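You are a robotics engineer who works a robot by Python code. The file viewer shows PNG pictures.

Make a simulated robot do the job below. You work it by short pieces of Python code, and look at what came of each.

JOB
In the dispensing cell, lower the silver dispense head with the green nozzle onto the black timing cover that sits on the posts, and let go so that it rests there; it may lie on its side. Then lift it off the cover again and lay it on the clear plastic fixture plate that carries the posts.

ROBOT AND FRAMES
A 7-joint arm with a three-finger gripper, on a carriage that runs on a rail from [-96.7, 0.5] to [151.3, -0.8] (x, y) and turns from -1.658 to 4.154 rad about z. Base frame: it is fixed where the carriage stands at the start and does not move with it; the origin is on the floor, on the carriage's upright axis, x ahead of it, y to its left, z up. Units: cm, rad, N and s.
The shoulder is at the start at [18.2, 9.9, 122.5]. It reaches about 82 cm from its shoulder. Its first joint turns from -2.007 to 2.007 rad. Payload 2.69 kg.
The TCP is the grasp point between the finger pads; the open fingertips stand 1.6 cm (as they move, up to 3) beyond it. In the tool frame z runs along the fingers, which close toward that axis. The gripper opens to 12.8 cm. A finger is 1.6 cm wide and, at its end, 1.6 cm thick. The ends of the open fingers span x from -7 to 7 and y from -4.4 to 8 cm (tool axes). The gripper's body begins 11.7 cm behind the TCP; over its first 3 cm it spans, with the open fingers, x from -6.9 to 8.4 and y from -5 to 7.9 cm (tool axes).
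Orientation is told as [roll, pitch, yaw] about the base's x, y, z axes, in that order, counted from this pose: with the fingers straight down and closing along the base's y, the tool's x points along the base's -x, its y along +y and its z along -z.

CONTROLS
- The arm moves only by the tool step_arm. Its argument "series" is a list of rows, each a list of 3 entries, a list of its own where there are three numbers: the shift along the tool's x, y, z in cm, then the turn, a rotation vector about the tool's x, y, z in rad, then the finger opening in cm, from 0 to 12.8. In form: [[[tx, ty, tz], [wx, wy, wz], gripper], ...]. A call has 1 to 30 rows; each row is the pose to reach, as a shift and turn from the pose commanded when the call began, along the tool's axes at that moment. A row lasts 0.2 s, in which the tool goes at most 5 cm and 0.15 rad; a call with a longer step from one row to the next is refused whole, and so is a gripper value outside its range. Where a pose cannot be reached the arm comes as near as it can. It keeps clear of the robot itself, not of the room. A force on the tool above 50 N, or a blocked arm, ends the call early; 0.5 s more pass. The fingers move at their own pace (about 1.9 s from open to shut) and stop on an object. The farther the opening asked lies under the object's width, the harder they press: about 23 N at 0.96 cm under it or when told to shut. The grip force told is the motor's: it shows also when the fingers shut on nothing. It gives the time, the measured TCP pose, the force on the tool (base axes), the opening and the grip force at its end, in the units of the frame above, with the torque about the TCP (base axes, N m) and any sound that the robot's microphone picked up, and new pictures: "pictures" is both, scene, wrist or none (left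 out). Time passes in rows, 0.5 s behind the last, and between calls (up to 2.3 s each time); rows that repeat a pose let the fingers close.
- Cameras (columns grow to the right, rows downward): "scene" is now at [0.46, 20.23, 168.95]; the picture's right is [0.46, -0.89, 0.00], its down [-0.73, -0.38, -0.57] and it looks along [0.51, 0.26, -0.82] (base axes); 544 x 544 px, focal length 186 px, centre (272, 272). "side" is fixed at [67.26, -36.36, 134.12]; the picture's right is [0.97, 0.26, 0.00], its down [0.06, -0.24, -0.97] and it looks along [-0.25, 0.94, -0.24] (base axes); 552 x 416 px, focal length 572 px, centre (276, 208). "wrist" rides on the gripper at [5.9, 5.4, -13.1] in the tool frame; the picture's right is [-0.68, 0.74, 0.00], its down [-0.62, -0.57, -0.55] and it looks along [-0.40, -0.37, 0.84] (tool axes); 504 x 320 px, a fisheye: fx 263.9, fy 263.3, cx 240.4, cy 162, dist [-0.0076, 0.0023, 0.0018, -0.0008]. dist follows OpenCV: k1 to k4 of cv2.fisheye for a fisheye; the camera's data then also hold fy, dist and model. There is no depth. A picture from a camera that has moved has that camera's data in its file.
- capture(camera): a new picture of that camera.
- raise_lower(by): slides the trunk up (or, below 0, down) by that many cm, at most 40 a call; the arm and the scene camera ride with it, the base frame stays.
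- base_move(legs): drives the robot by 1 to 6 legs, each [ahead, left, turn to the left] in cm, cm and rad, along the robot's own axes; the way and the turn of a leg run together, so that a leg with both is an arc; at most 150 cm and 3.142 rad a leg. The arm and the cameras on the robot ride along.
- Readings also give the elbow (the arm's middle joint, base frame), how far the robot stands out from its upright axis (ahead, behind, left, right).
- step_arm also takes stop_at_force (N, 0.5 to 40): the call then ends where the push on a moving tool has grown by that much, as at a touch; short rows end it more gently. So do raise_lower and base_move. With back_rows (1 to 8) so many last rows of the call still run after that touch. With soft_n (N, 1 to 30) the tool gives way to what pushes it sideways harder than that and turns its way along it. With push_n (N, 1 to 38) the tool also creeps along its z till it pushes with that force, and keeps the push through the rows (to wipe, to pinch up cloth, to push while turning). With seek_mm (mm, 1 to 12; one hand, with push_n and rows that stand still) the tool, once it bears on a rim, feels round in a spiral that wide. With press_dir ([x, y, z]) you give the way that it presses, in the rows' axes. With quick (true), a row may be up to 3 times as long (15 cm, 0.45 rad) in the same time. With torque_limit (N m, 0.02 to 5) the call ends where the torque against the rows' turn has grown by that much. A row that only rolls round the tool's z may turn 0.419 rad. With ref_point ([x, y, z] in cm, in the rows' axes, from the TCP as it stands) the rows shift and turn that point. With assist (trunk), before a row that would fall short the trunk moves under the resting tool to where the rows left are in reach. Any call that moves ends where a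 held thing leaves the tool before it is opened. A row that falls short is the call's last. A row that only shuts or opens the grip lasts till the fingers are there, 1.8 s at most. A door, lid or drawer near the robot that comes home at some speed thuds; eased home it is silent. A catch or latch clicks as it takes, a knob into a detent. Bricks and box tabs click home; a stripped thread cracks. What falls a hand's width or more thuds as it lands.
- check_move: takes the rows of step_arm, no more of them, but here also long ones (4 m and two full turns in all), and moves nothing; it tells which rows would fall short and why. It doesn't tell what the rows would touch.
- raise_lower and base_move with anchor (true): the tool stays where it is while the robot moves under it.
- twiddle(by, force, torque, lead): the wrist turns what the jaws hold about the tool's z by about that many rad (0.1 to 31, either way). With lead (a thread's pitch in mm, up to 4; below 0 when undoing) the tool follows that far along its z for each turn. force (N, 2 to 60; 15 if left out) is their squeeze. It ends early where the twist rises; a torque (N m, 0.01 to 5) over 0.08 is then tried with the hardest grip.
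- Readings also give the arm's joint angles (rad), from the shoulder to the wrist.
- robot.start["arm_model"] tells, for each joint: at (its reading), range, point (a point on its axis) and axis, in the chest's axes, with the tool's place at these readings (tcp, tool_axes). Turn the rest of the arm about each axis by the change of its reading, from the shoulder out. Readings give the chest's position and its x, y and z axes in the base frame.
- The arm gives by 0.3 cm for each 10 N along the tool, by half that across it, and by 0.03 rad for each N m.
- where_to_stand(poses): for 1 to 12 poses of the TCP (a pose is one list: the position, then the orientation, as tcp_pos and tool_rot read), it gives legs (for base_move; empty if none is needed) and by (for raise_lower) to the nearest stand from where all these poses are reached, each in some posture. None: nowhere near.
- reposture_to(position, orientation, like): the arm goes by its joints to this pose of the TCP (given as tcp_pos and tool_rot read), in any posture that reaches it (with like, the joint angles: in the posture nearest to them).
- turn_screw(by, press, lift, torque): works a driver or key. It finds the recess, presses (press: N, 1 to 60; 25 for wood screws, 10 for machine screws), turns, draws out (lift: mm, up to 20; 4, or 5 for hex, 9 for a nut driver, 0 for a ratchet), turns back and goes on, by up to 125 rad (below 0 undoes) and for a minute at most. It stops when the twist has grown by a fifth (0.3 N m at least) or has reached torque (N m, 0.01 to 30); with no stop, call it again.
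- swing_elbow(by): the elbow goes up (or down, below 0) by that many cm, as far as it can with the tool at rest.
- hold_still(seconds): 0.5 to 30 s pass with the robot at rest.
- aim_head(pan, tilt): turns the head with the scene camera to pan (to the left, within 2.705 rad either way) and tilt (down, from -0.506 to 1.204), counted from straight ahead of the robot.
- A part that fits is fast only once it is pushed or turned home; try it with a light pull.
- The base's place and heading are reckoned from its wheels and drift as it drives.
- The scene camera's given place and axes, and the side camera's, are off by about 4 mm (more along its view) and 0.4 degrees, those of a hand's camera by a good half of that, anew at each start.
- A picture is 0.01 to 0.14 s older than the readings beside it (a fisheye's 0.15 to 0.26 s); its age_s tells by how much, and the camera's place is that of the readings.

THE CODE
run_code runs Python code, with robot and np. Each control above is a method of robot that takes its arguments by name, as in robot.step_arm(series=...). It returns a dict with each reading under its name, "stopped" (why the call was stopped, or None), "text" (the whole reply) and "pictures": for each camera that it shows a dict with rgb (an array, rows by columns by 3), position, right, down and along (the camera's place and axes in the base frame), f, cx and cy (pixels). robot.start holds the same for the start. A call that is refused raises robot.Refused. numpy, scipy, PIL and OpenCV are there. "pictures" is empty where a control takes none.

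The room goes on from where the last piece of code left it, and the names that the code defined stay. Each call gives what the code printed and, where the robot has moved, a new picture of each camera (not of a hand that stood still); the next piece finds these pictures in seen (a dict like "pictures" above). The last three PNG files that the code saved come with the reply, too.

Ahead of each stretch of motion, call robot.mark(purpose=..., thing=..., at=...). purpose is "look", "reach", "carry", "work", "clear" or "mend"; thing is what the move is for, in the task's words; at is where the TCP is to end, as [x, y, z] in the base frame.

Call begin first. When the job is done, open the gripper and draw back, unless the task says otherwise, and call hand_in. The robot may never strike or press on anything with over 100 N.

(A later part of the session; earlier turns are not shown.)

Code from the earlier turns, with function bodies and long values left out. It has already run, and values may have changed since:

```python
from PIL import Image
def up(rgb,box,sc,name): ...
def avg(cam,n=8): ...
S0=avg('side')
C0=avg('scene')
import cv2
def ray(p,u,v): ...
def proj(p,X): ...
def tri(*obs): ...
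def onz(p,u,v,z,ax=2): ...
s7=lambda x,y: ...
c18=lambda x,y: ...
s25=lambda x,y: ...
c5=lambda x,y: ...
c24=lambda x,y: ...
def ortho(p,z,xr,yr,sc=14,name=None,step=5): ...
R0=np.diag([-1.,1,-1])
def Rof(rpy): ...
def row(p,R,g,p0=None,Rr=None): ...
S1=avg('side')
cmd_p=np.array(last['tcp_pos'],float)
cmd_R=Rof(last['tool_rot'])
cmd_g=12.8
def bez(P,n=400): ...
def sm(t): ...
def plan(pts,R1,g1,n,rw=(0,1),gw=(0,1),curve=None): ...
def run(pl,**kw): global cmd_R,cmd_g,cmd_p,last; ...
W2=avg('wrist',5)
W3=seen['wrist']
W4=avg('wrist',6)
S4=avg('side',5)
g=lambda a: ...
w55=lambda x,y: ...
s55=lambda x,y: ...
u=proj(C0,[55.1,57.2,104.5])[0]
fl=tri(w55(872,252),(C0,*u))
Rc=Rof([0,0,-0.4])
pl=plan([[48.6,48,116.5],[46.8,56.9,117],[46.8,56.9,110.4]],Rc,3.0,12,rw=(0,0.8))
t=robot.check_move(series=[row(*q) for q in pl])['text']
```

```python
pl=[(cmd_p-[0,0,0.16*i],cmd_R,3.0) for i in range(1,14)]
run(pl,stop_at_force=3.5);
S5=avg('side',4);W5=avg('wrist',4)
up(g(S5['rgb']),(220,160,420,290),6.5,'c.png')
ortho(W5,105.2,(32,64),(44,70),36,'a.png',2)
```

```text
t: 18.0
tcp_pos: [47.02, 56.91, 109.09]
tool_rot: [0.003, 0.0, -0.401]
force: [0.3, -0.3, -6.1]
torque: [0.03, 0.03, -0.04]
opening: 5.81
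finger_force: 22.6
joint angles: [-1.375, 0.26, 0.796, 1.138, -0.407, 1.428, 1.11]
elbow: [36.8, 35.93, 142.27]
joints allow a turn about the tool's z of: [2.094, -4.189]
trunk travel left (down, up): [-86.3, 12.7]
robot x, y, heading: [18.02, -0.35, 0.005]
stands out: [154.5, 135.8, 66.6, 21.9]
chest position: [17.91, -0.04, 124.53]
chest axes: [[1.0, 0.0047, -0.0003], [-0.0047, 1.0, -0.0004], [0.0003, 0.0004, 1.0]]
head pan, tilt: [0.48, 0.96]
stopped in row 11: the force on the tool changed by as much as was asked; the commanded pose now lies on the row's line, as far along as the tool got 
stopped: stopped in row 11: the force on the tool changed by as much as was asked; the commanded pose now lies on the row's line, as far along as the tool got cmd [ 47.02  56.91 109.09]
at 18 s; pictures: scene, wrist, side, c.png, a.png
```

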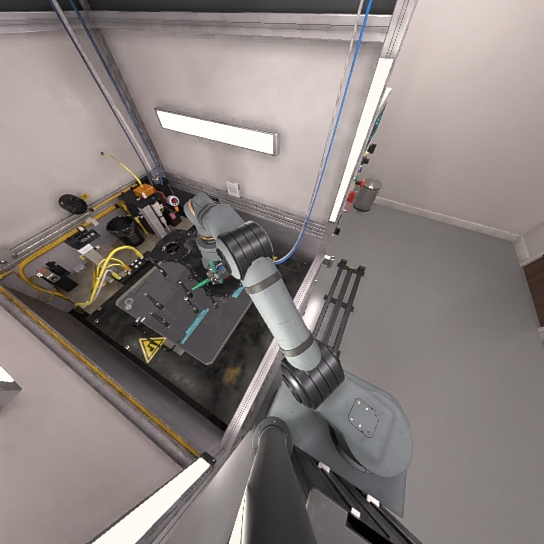

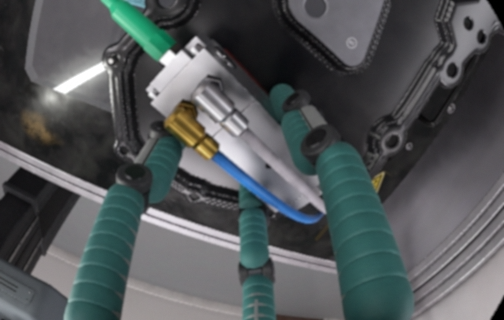

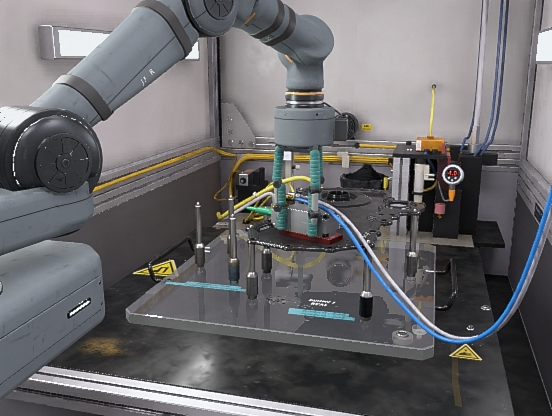

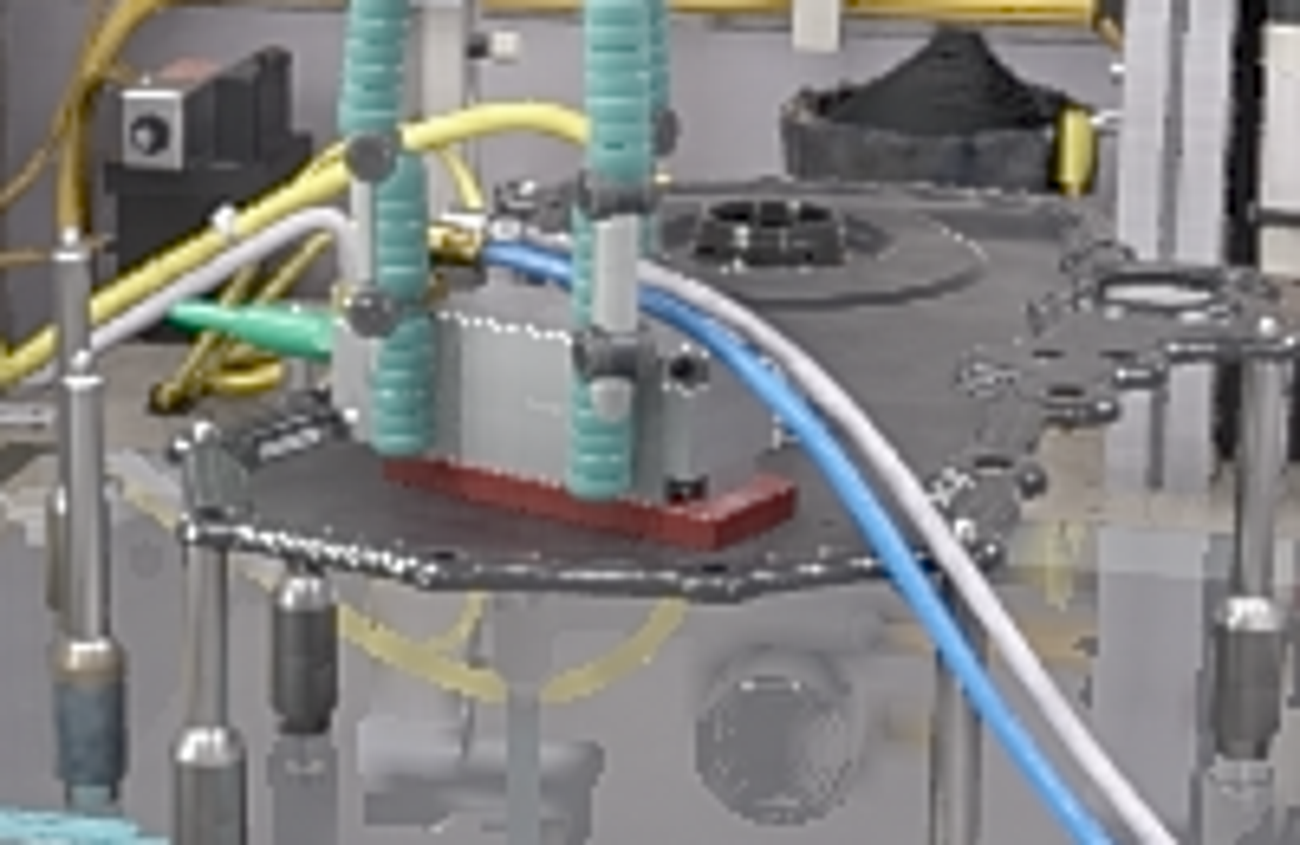

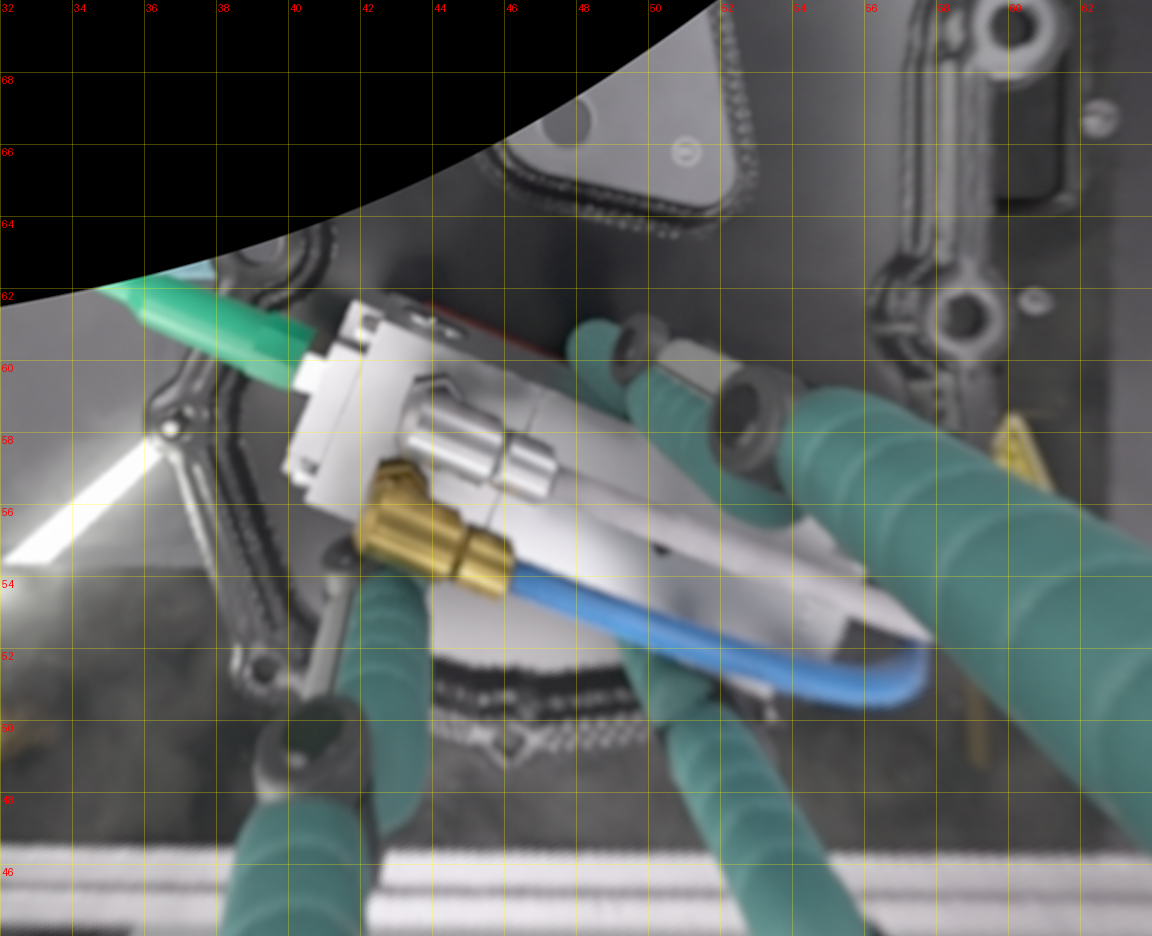

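```python
robot.mark(purpose="clear",thing="dispense head resting on the black timing cover",at=[47.0,56.9,108.9])
q=cmd_p-[0,0,0.2]
pl=[(q,cmd_R,3.0),(q,cmd_R,12.0)]
run(pl);
Sa=avg('side',3)
r=robot.hold_still(seconds=2.0);print(r['text']);last=r
S6=avg('side',4);W6=avg('wrist',4)
up(g(S6['rgb']),(220,160,420,290),6.5,'c.png')
a=ortho(W5,109.8,(36,60),(50,64),44,None,1); b=ortho(W6,109.8,(36,60),(50,64),44,None,1)
im=Image.new('RGB',(a.width,a.height*2));im.paste(a,(0,0));im.paste(b,(0,a.height));im.save('a.png')
```

```text
t: 19.8
tcp_pos: [47.09, 56.82, 108.94]
tool_rot: [-0.002, -0.004, -0.402]
force: [-0.3, -0.1, 0.0]
torque: [0.0, 0.0, -0.03]
opening: 11.97
finger_force: 0.0
joint angles: [-1.374, 0.258, 0.803, 1.134, -0.412, 1.428, 1.114]
elbow: [37.01, 36.45, 141.94]
joints allow a turn about the tool's z of: [2.094, -4.189]
trunk travel left (down, up): [-86.3, 12.7]
robot x, y, heading: [18.02, -0.35, 0.005]
stands out: [154.5, 135.8, 66.6, 21.9]
chest position: [17.9, -0.08, 124.59]
chest axes: [[1.0, 0.0047, 0.0], [-0.0047, 1.0, 0.0], [0.0, 0.0, 1.0]]
head pan, tilt: [0.48, 0.96] 
stopped: None cmd [ 47.02  56.91 108.89]
t: 21.8
tcp_pos: [47.08, 56.82, 108.95]
tool_rot: [-0.001, -0.005, -0.4]
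force: [0.3, 0.5, 0.4]
mean force: [-0.03, 0.06, 0.12]
torque: [0.0, 0.03, 0.0]
opening: 11.97
finger_force: 0.1
joint angles: [-1.374, 0.258, 0.801, 1.134, -0.412, 1.428, 1.114]
elbow: [37.01, 36.45, 141.94]
trunk travel left (down, up): [-86.3, 12.7]
robot x, y, heading: [18.02, -0.35, 0.005]
stands out: [154.5, 135.8, 66.6, 21.9]
chest position: [17.89, -0.08, 124.59]
chest axes: [[1.0, 0.0047, 0.0], [-0.0047, 1.0, 0.0], [0.0, 0.0, 1.0]]
head pan, tilt: [0.48, 0.96]
at 22 s; pictures: scene, wrist, side, c.png, a.png
```

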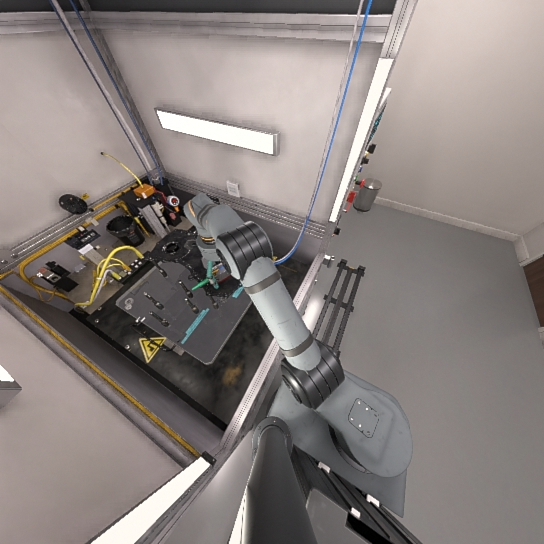

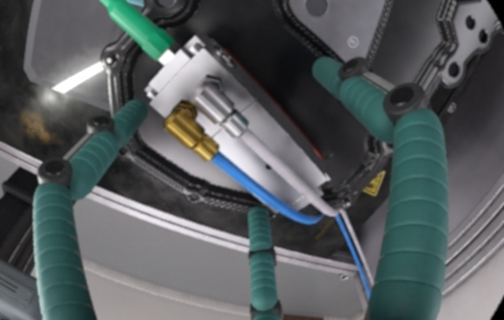

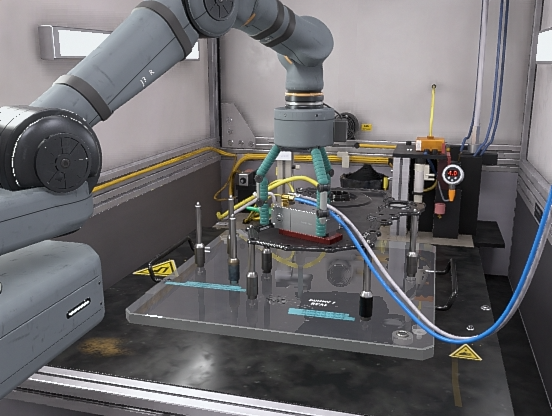

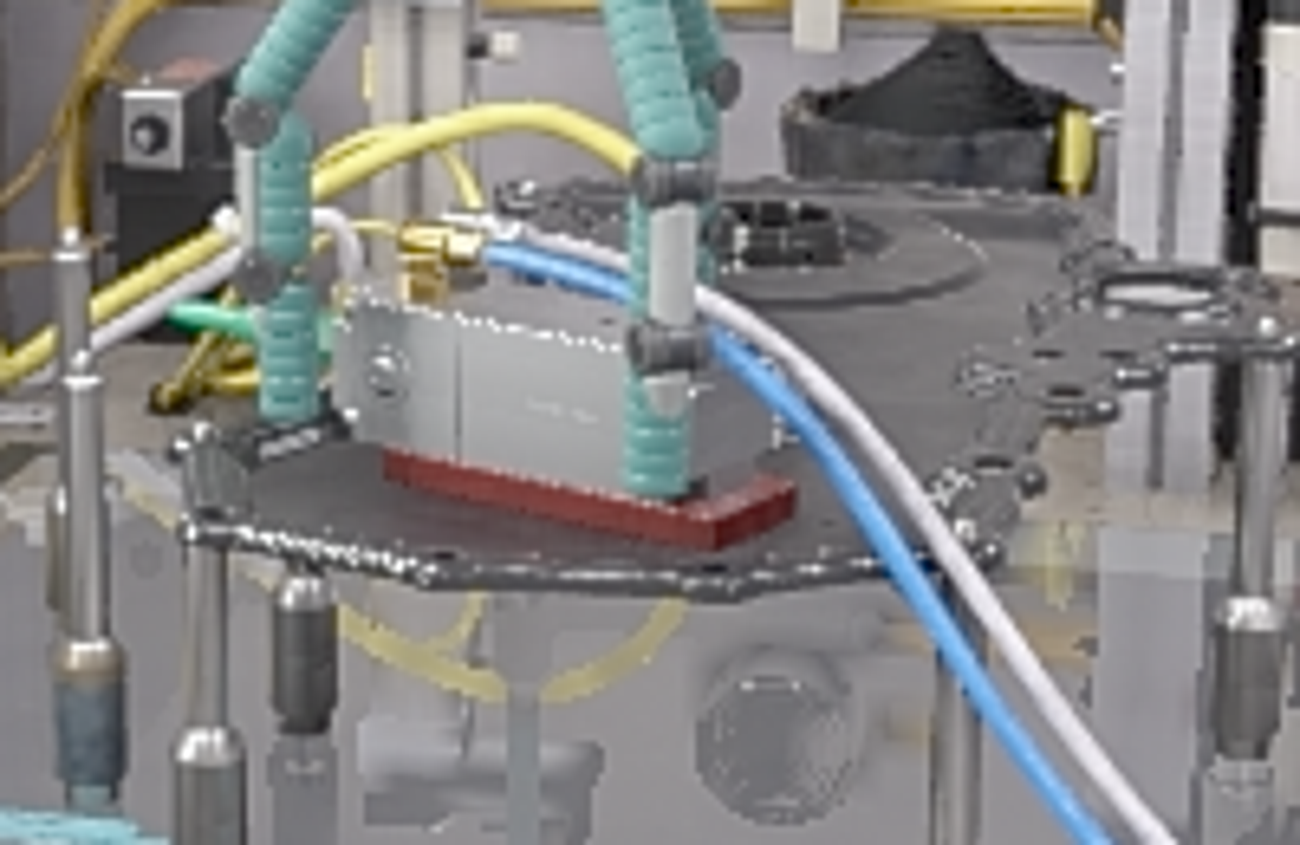

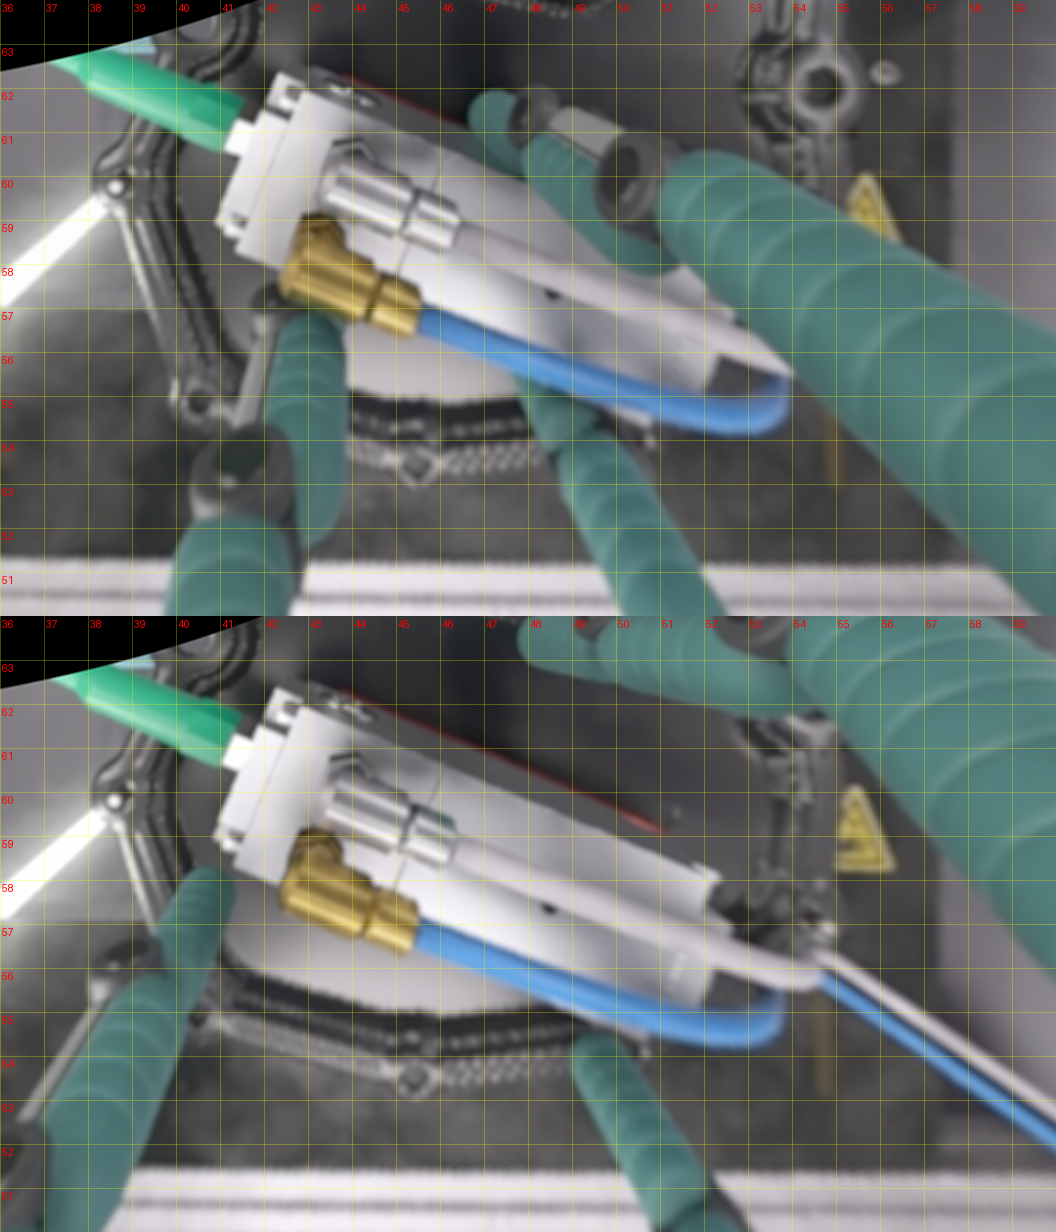

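```python
from scipy.spatial import cKDTree
poly=np.array([(38.4,51),(46,48.7),(53.5,49.5),(59.5,54),(60,62),(62,72),(60,92),(39,92),(42.5,76),(38.5,69),(37.8,63),(36,58.2)],np.float32)
obs=[(x,y,z) for x in np.arange(34,64,.4) for y in np.arange(47,80,.4) if cv2.pointPolygonTest(poly,(float(x),float(y)),False)>=0 for z in (104.3,105.7)]
for px,py in [(36.9,58),(31.5,64.4),(21.3,72),(36.2,72),(25.7,79),(58.6,54.6)]:
    obs+=[(px+np.cos(a),py+np.sin(a),z) for a in np.arange(0,6.28,.8) for z in np.arange(92,106.8,.4)]
kd=cKDTree(np.array(obs))
def hand(op):
    P=[]
    for a in (np.pi/2,-np.pi/6,-5*np.pi/6):
        for z,ex in [(-3,0),(-1.5,0),(0,.8),(2,1),(4,1.2),(6,1),(8,0)]:
            for rr in (op/2,op/2+1.6+ex):
                for w in (-1.1,1.1): P.append((rr*np.cos(a)-w*np.sin(a),rr*np.sin(a)+w*np.cos(a),z))
    P+=[(5*np.cos(a),5*np.sin(a),11.7) for a in np.arange(0,6.28,.2)]+[(6.9,w,11.7) for w in(-2,0,2)]+[(-8.4,5,11.7),(-5,7.9,11.7)]
    return np.array(P)
headP=np.array([(a,n,z) for a in np.linspace(-6.5,6.3,20) for n in np.linspace(-.95,3.05,6) for z in (-4.2,-3,-1,1)]+[(a,1.05,-1.9) for a in np.linspace(-13.8,-6.5,12)])
def clear(pl,P):
    return np.array([kd.query(p+P@(R@R0).T)[0].min() for p,R,_ in pl])
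keep=cmd_g; cmd_g=3.0
ctrl=[[47,56.9,117],[42,45,117],[26.5,46.5,118],[29.1,51.3,109],[29.1,51.3,97.3]]
pl=plan(ctrl,Rc,3.0,18); cmd_g=keep
for (p,R,_),a,b in zip(pl,clear(pl,headP),clear(pl,hand(5.8))): print(p,round(a,1),round(b,1))
fin=[(np.array([29.2,51.3,z]),Rc,0) for z in (96.3,99,102,105,108,111)]
print(clear(fin,hand(9.5)))
print(robot.check_move(series=[row(*q) for q in pl]+[row([29.1,51.3,95.5],Rc,3)])['text'])
```

```text
[ 47.02  56.9  109.24] 0.5 0.5
[ 46.95  56.77 110.21] 0.3 1.5
[ 46.68  56.28 111.64] 1.7 2.9
[ 45.94  55.21 113.18] 3.3 4.5
[ 44.6   53.68 114.49] 4.1 5.8
[ 42.63  51.99 115.38] 4.8 6.7
[ 40.13  50.44 115.78] 5.5 7.1
[ 37.23  49.26 115.59] 5.7 6.9
[ 34.23  48.69 114.6 ] 4.8 6.0
[ 31.68  48.81 112.68] 3.2 5.2
[ 30.07  49.41 110.06] 1.8 4.9
[ 29.31  50.08 107.26] 2.2 4.8
[ 29.06  50.62 104.59] 2.4 4.5
[ 29.03  50.98 102.19] 2.6 4.2
[ 29.06  51.19 100.17] 3.8 4.1
[29.09 51.28 98.63] 5.1 4.0
[29.1  51.3  97.65] 5.2 4.0
[29.1 51.3 97.3] 5.2 4.0
[2.75 2.76 2.75 2.9  3.35 3.79]
every row is in reach
at 22 s; pictures: scene, wrist, side
```

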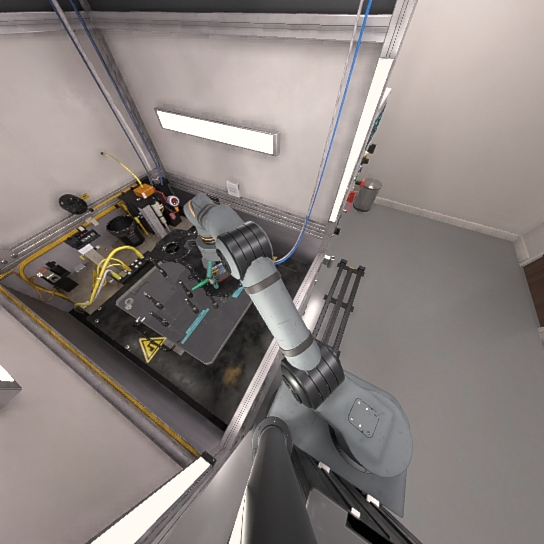

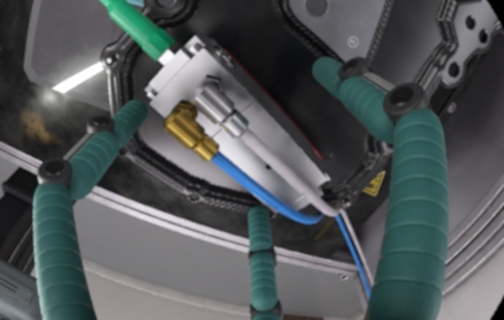

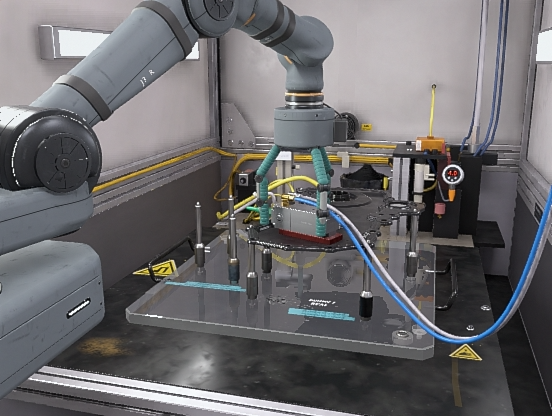

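```python
robot.mark(purpose="reach",thing="dispense head on the black timing cover",at=[47.0,56.9,108.9])
r=run([(cmd_p.copy(),cmd_R,3.0)])
assert 5.5<r['opening']<6.1 and r['finger_force']>18 and not r['stopped']
ctrl=[[47,56.9,118],[42,45,116],[24.5,46,119],[28.7,51.6,109],[28.7,51.6,97.2]]
pl=plan(ctrl,Rc,3.0,19)
print(clear(pl,headP))
t=robot.check_move(series=[row(*q) for q in pl])['text'];assert 'every row' in t
robot.mark(purpose="carry",thing="dispense head onto the clear plastic fixture plate",at=[28.7,51.6,96.2])
run(pl);
```

```text
t: 23.6
tcp_pos: [47.09, 56.84, 108.96]
tool_rot: [0.001, -0.003, -0.402]
force: [0.4, 0.3, 0.6]
mean force: [0.07, -0.01, 0.04]
torque: [0.03, -0.04, -0.04]
opening: 5.83
finger_force: 22.7
joint angles: [-1.375, 0.258, 0.801, 1.134, -0.412, 1.428, 1.115]
elbow: [37.01, 36.45, 141.94]
joints allow a turn about the tool's z of: [2.094, -4.189]
trunk travel left (down, up): [-86.3, 12.7]
robot x, y, heading: [18.02, -0.35, 0.005]
stands out: [154.5, 135.8, 66.6, 21.9]
chest position: [17.9, -0.07, 124.59]
chest axes: [[1.0, 0.0047, 0.0], [-0.0047, 1.0, 0.0], [0.0, 0.0, 1.0]]
head pan, tilt: [0.48, 0.96] 
stopped: None cmd [ 47.02  56.91 108.89]
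[0.51 0.23 1.6  3.15 4.08 4.76 5.34 6.01 5.52 4.52 2.95 2.68 2.88 2.93 3.05 4.23 5.12 5.09 5.09]
t: 25.8
tcp_pos: [35.31, 48.97, 115.38]
tool_rot: [0.003, -0.005, -0.401]
force: [-1.3, -0.5, -0.6]
torque: [-0.02, -0.07, -0.01]
opening: 3.03
finger_force: 0.0
joint angles: [-1.56, 0.319, 0.33, 1.702, -0.372, 1.306, 1.286]
elbow: [28.07, 27.72, 150.41]
joints allow a turn about the tool's z of: [1.745, -4.538]
trunk travel left (down, up): [-86.3, 12.7]
robot x, y, heading: [18.02, -0.35, 0.005]
stands out: [154.5, 135.8, 58.7, 21.9]
chest position: [18.03, -0.14, 124.61]
chest axes: [[1.0, 0.0047, 0.0009], [-0.0047, 1.0, 0.0002], [-0.0009, -0.0002, 1.0]]
head pan, tilt: [0.48, 0.96]
stopped in row 9: the held thing left the tool; the commanded pose is now the measured one 
stopped: stopped in row 9: the held thing left the tool; the commanded pose is now the measured one cmd [ 35.31  48.97 115.38]
at 26 s; pictures: scene, wrist, side
```

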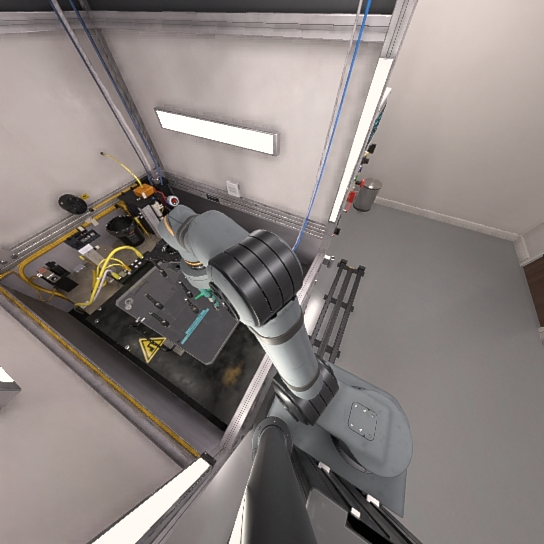

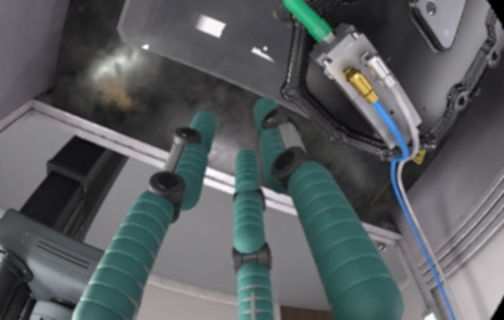

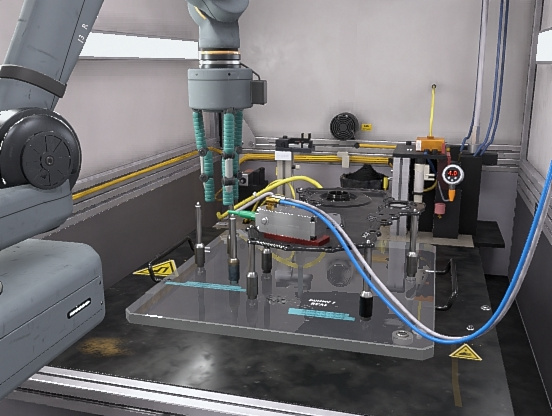

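```python
S7=avg('side',6);W7=avg('wrist',6);C7=avg('scene',4)
up(g(S7['rgb']),(200,160,440,330),5.6,'c.png')
up(g(W7['rgb']),(250,0,504,220),5.2,'b.png')
ortho(W7,105.4,(30,66),(42,66),36,'a.png',2)
```

```text
at 26 s; pictures: c.png, b.png, a.png
```

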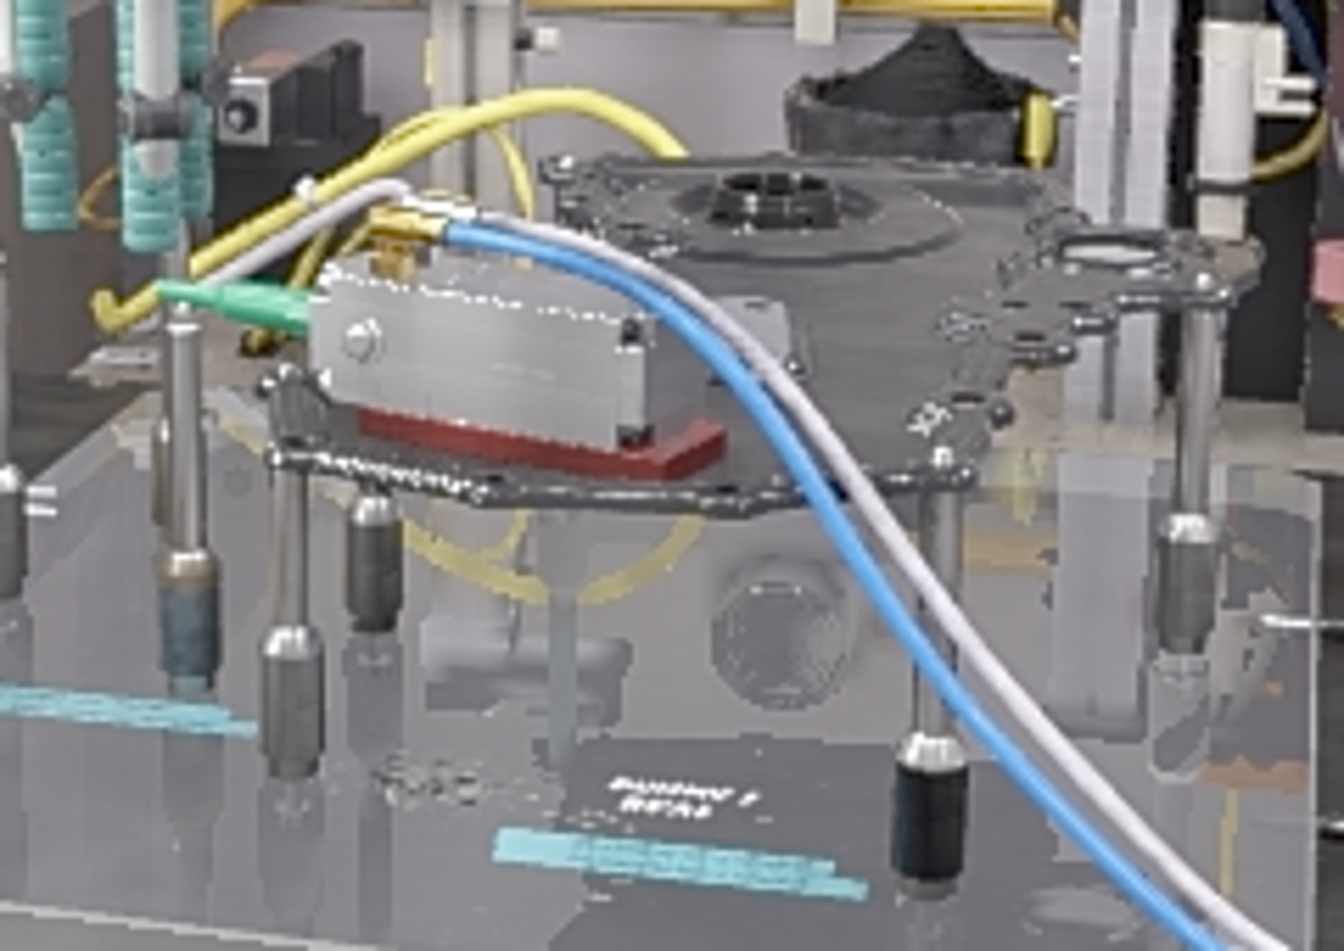

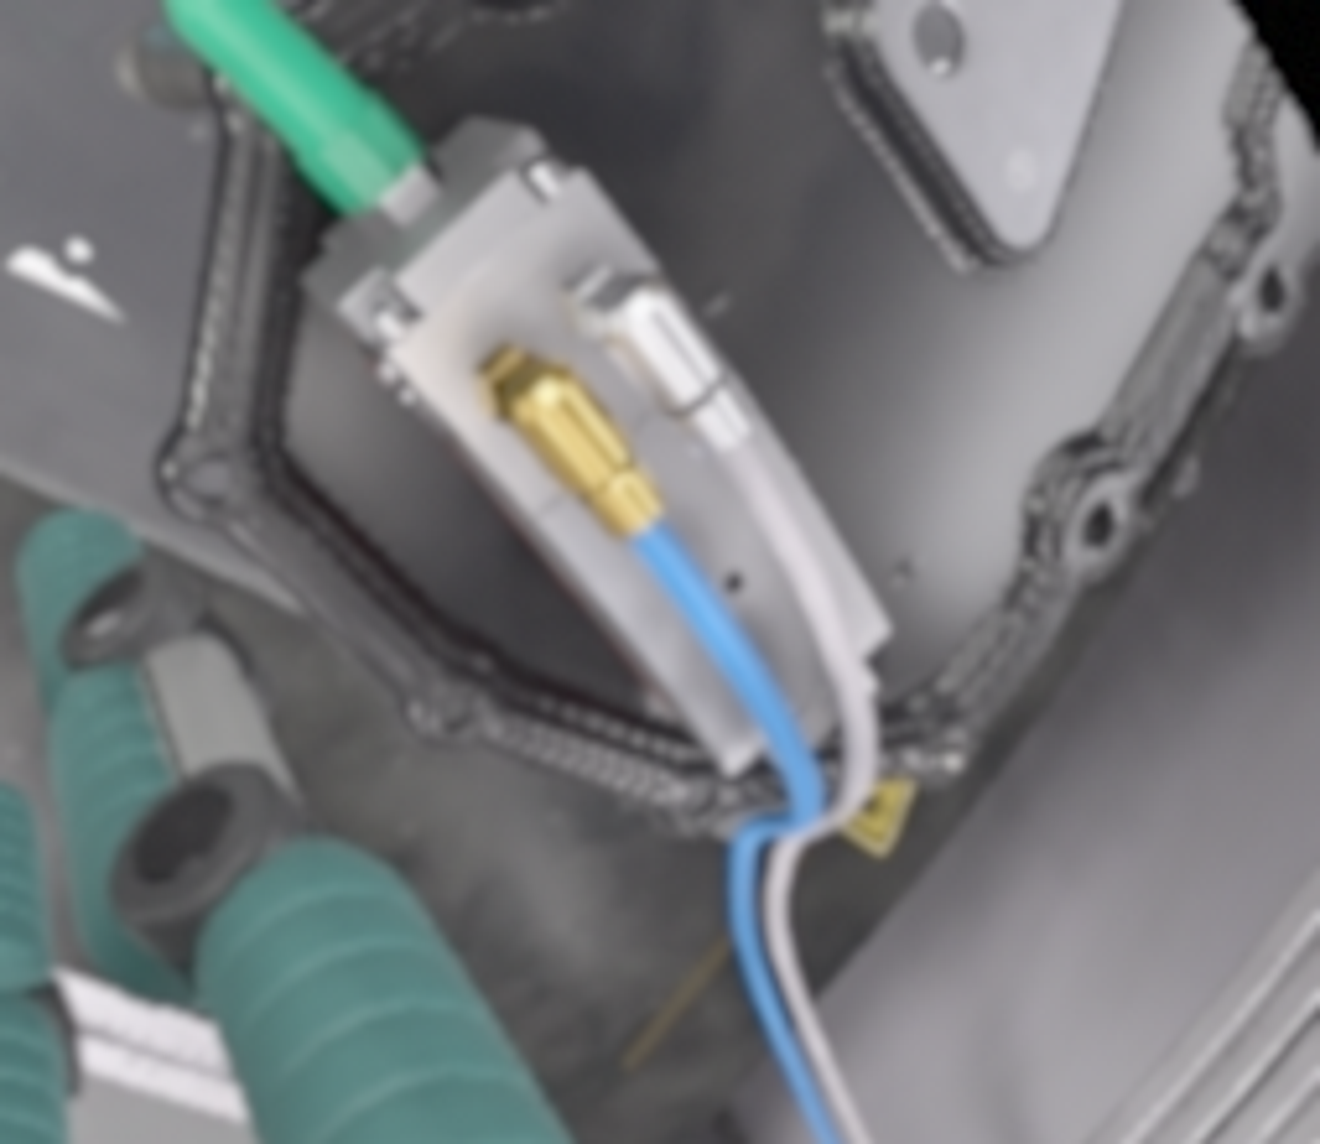

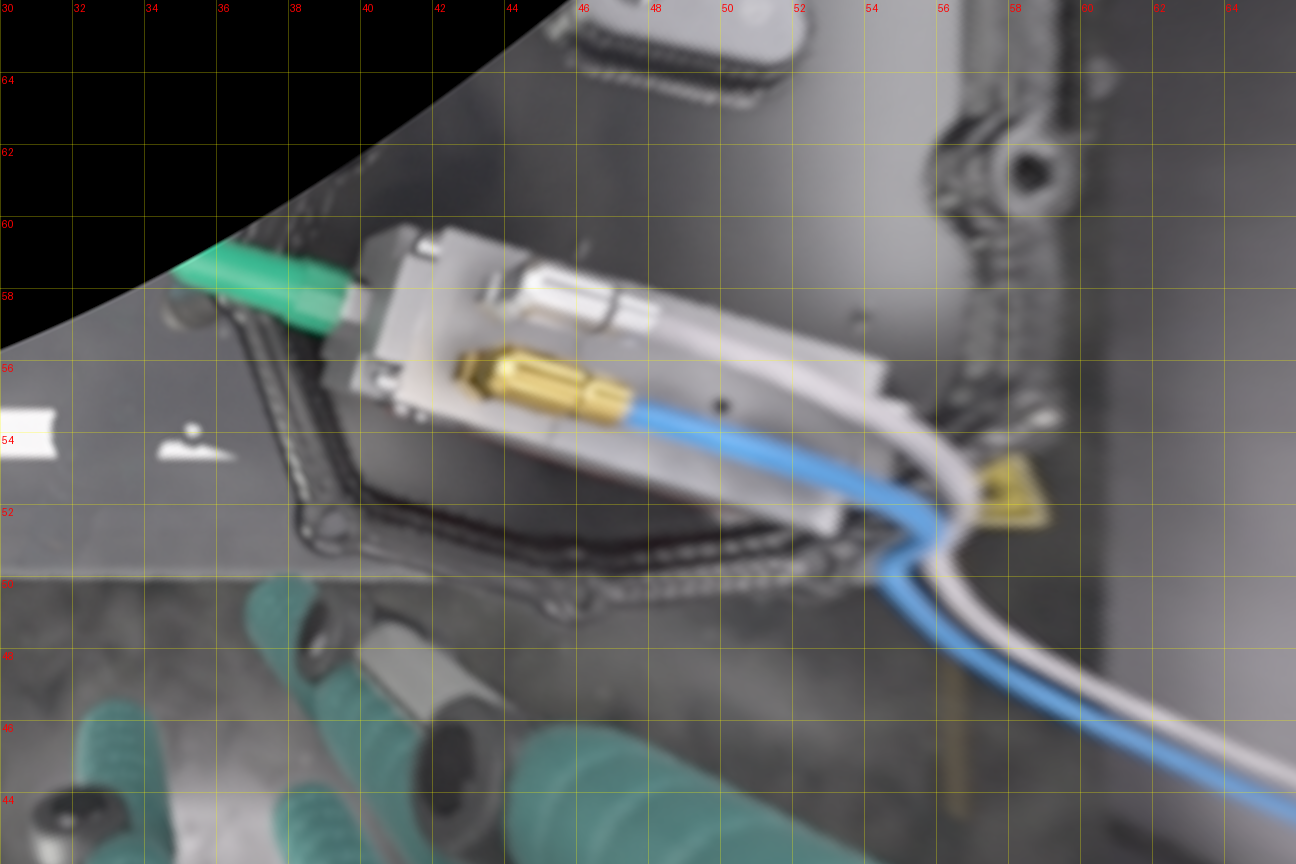

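```python
ortho(W7,109.8,(33,57),(48,62),54,'a.png',1)
w52=lambda x,y:(W7,250+x/5.2,y/5.2); s56=lambda x,y:(S7,200+x/5.6,160+y/5.6)
print('rear front top corner',tri(w52(733,772),s56(618,320)))
print('nose front top corner',tri(w52(388,355),s56(333,278)))
print('brass end',tri(w52(648,527),s56(443,232)))
w45=lambda x,y:(W2,100+x/4.5,y/4.5)
print('start rear',tri(w45(752,664),s7(945,430)),'nose',tri(w45(371,300),s7(468,372)),'brass',tri(w45(560,436),s7(648,297)))
# hose in 3D: for wrist points on the blue hose, find the depth at which the side view is blue too
b=S7['rgb'];blue=cv2.GaussianBlur((b[...,2]-b[...,0]).astype('float32'),(0,0),1)
for q in [(700,615),(770,715),(800,780),(800,825),(755,835),(740,880),(765,990),(820,1130)]:
    o,d=ray(*w52(*q));ts=np.arange(15,75,.1);X=o+ts[:,None]*d;uv=proj(S7,X)-.5
    v=cv2.remap(blue,uv[:,0].astype('float32')[None],uv[:,1].astype('float32')[None],cv2.INTER_LINEAR)[0]
    k=np.where(v>0.8*v.max())[0];print(q,X[k[0]],X[v.argmax()],X[k[-1]],v.max())
d=np.abs(S7['rgb']-S1['rgb']).max(2);up(np.clip(d*4,0,255),(100,150,552,416),3,'b.png')
up(g(W3['rgb'].astype(float)),(100,0,400,280),4,'c.png')
```

```text
rear front top corner (array([ 49.12,  52.2 , 109.79]), array([0.08, 0.08]))
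nose front top corner (array([ 39.44,  55.2 , 109.67]), array([0.16, 0.16]))
brass end (array([ 43.22,  55.06, 111.5 ]), array([0.09, 0.09]))
start rear (array([53.57, 35.34, 95.04]), array([0.01, 0.01])) nose (array([43.46, 35.31, 94.97]), array([0.09, 0.09])) brass (array([47.16, 36.34, 96.64]), array([0.03, 0.03]))
(700, 615) [ 44.88  54.43 111.64] [ 45.    54.41 111.49] [ 45.18  54.38 111.25] 99.04093
(770, 715) [ 47.5   53.67 111.34] [ 47.63  53.64 111.19] [ 47.97  53.59 110.83] 112.60502
(800, 780) [ 49.75  52.87 110.56] [ 55.31  51.82 105.05] [67.7  49.49 92.78] 131.63109
(800, 825) [ 50.45  52.17 110.57] [ 54.03  51.39 107.16] [69.12 48.08 92.79] 127.49363
(755, 835) [ 48.87  51.79 111.36] [ 58.14  49.37 102.14] [63.44 47.98 96.87] 128.63327
(740, 880) [ 56.87  48.65 103.97] [ 58.42  48.18 102.47] [63.81 46.54 97.22] 128.4326
(765, 990) [70.42 42.79 95.45] [70.71 42.68 95.2 ] [70.86 42.63 95.07] 121.14275
(820, 1130) [75.   39.96 98.49] [75.16 39.9  98.38] [75.24 39.87 98.33] 136.63223
at 26 s; pictures: a.png, b.png, c.png
```

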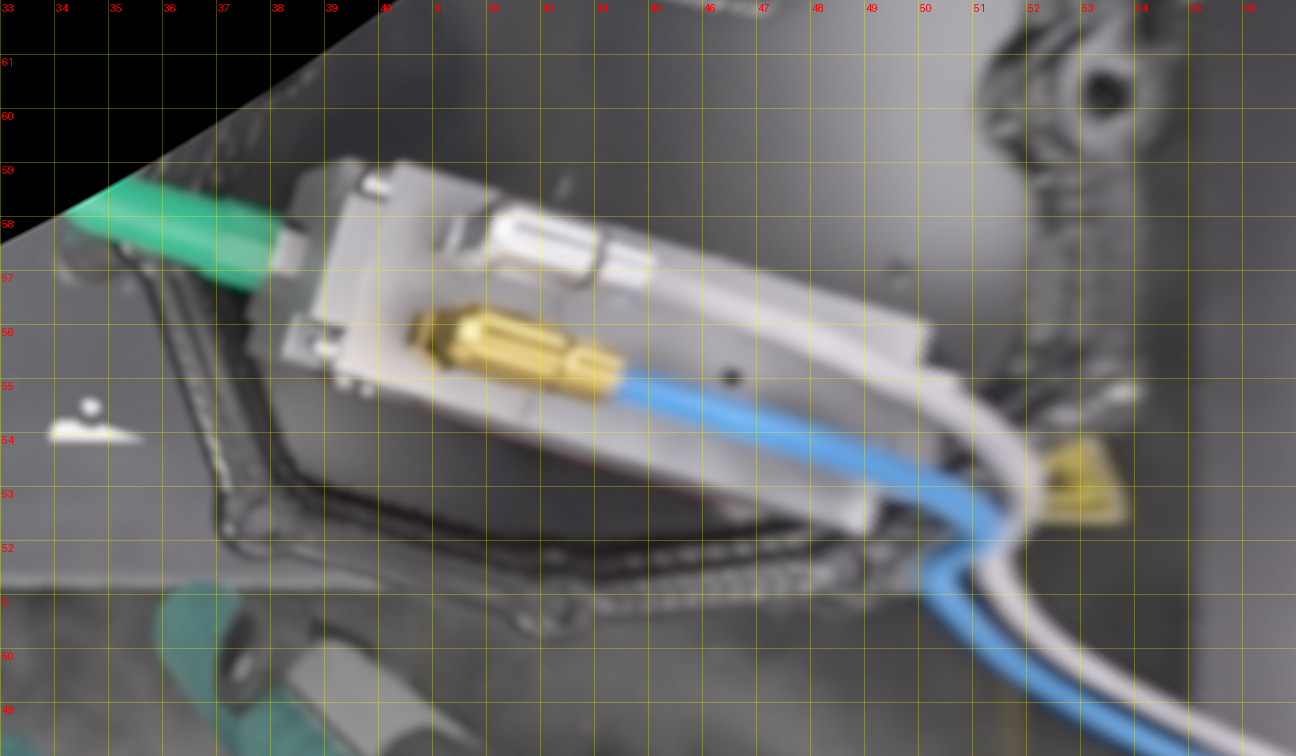

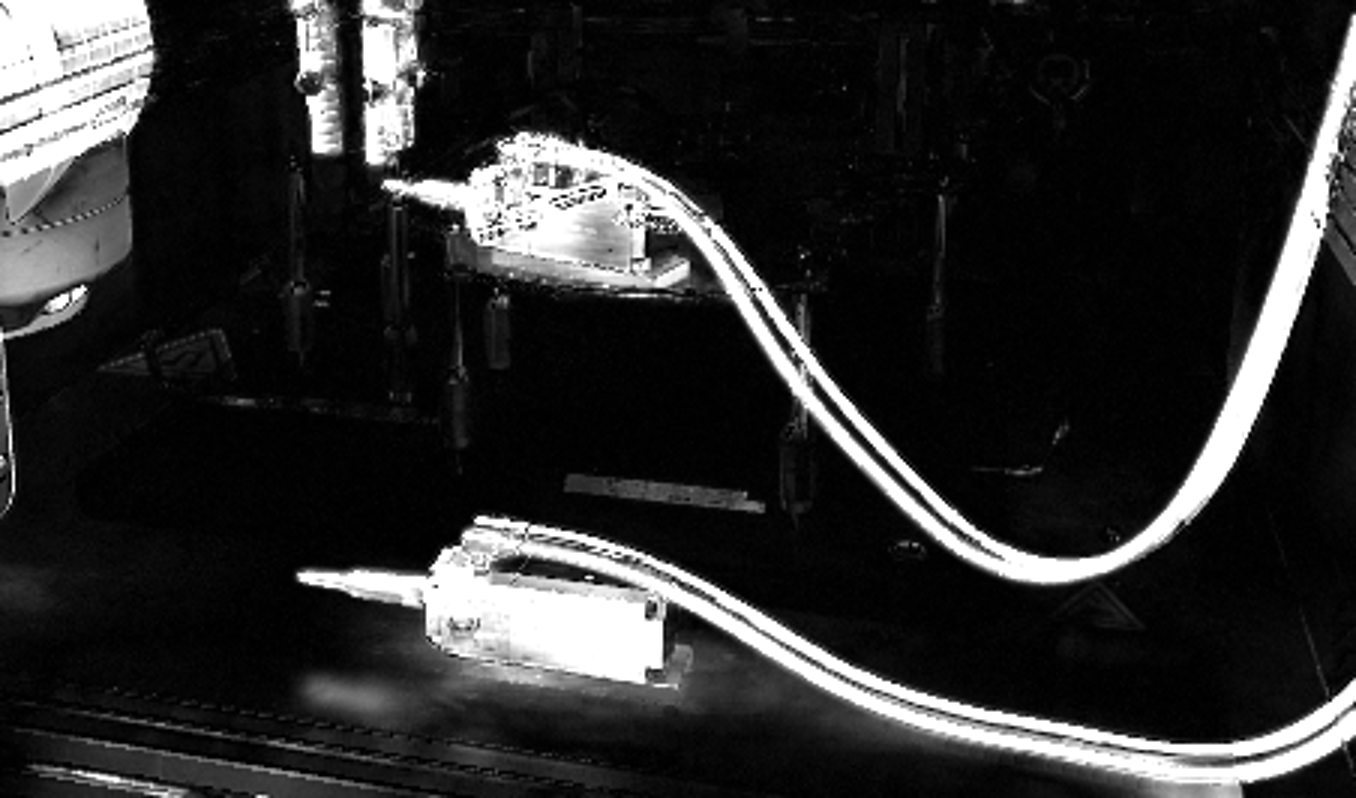

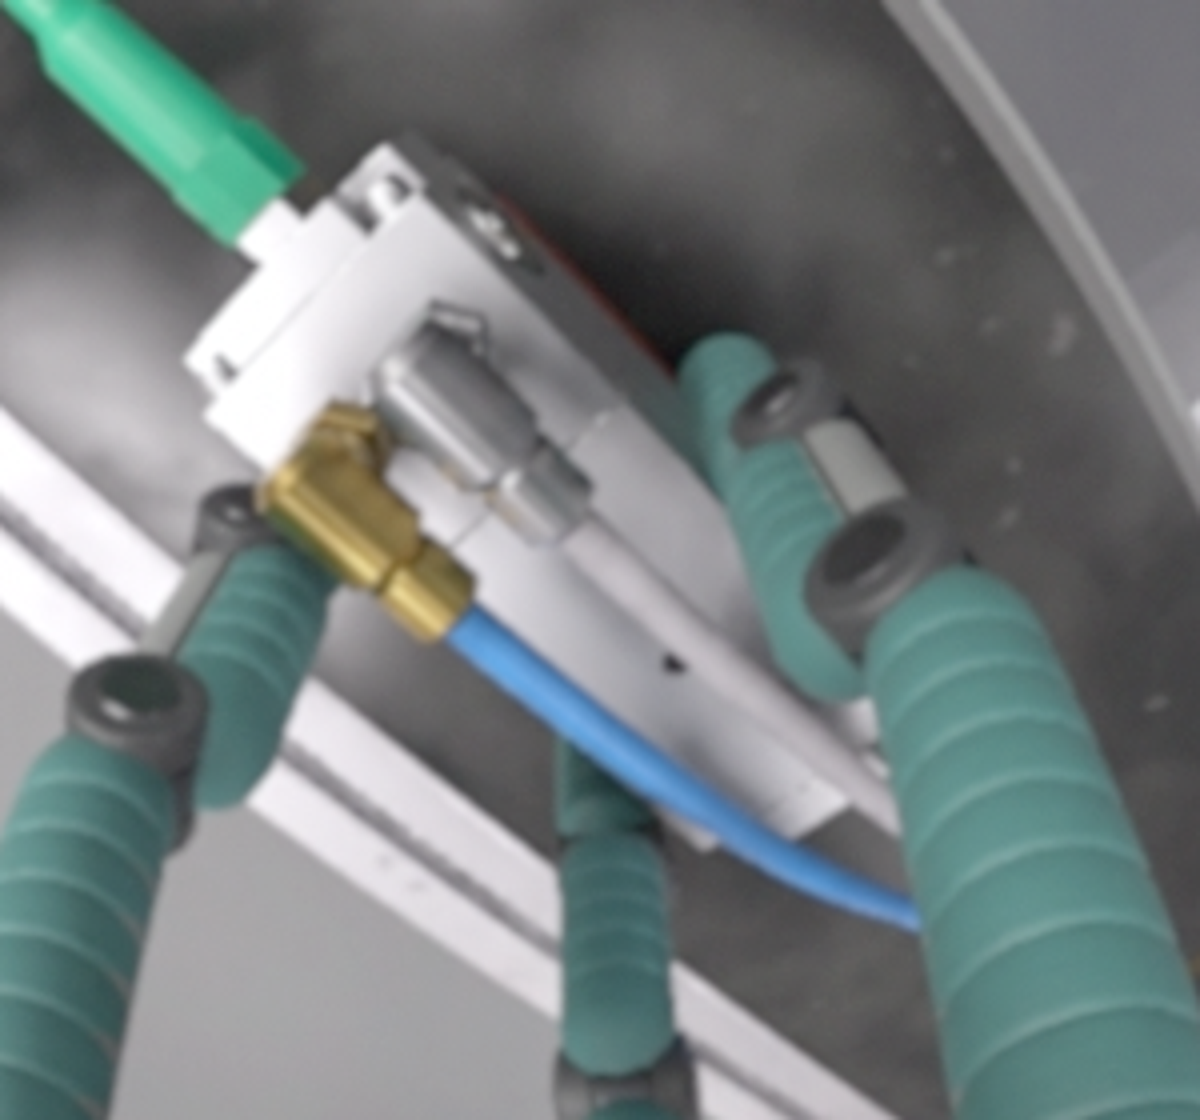

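```python
Rd=Rof([0,0,-0.30])
pl=plan([[36.5,49.7,119.5],[45,54.42,121.5],[45,54.42,118],[45,54.42,115],[45,54.42,108.95]],Rd,9.8,14,rw=(0,.5),gw=(0,.35))
for p,_,gg in pl: print(p,round(gg,1))
robot.mark(purpose="mend",thing="dispense head that slipped back onto the timing cover",at=[45,54.4,109.0])
run(pl);
W8=avg('wrist',4);S8=avg('side',4)
def toolview(W,r,name=None,dz=0.75):
    # top view in the hand's own level axes, at the height of the body's top
    Rw=Rof(r['tool_rot'])@R0;T=np.array(r['tcp_pos']);q=dict(W)
    q['position']=Rw.T@(W['position']-T)
    for k in('right','down','along'):q[k]=Rw.T@W[k]
    return ortho(q,dz,(-10,10),(-5,6),50,name,1)
def stack(ims,name):
    im=Image.new('RGB',(ims[0].width,sum(i.height for i in ims)));y=0
    for i in ims: im.paste(i,(0,y));y+=i.height
    im.save(name)
ref=toolview(W4,dict(tcp_pos=[49.21,41.15,112.67],tool_rot=[0.001,0.003,0.003]))
stack([ref,toolview(W8,last)],'a.png')
up(g(S8['rgb']),(200,160,440,330),5.6,'c.png')
```

```text
[ 35.41  49.03 115.66] 3.3
[ 35.79  49.25 116.38] 4.1
[ 36.6   49.71 117.3 ] 5.3
[ 37.83  50.41 118.18] 6.9
[ 39.41  51.3  118.86] 8.7
[ 41.24  52.33 119.15] 9.8
[ 43.11  53.37 118.67] 9.8
[ 44.4   54.09 117.07] 9.8
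[ 44.86  54.34 115.02] 9.8
[ 44.98  54.41 113.08] 9.8
[ 45.    54.42 111.41] 9.8
[ 45.    54.42 110.1 ] 9.8
[ 45.    54.42 109.25] 9.8
[ 45.    54.42 108.95] 9.8
t: 29.3
tcp_pos: [45.16, 54.52, 109.02]
tool_rot: [-0.003, 0.002, -0.3]
force: [-0.2, 0.2, -0.1]
torque: [-0.01, 0.01, 0.0]
opening: 9.75
finger_force: 0.0
joint angles: [-1.381, 0.253, 0.681, 1.368, -0.36, 1.286, 1.073]
elbow: [36.07, 34.32, 144.81]
joints allow a turn about the tool's z of: [2.094, -4.189]
trunk travel left (down, up): [-86.3, 12.7]
robot x, y, heading: [18.02, -0.35, 0.005]
stands out: [154.5, 135.8, 63.8, 21.9]
chest position: [17.98, -0.07, 124.64]
chest axes: [[1.0, 0.0047, 0.0], [-0.0047, 1.0, 0.0001], [0.0, -0.0001, 1.0]]
head pan, tilt: [0.48, 0.96] 
stopped: None cmd [ 45.    54.42 108.95]
at 29 s; pictures: scene, wrist, side, a.png, c.png
```

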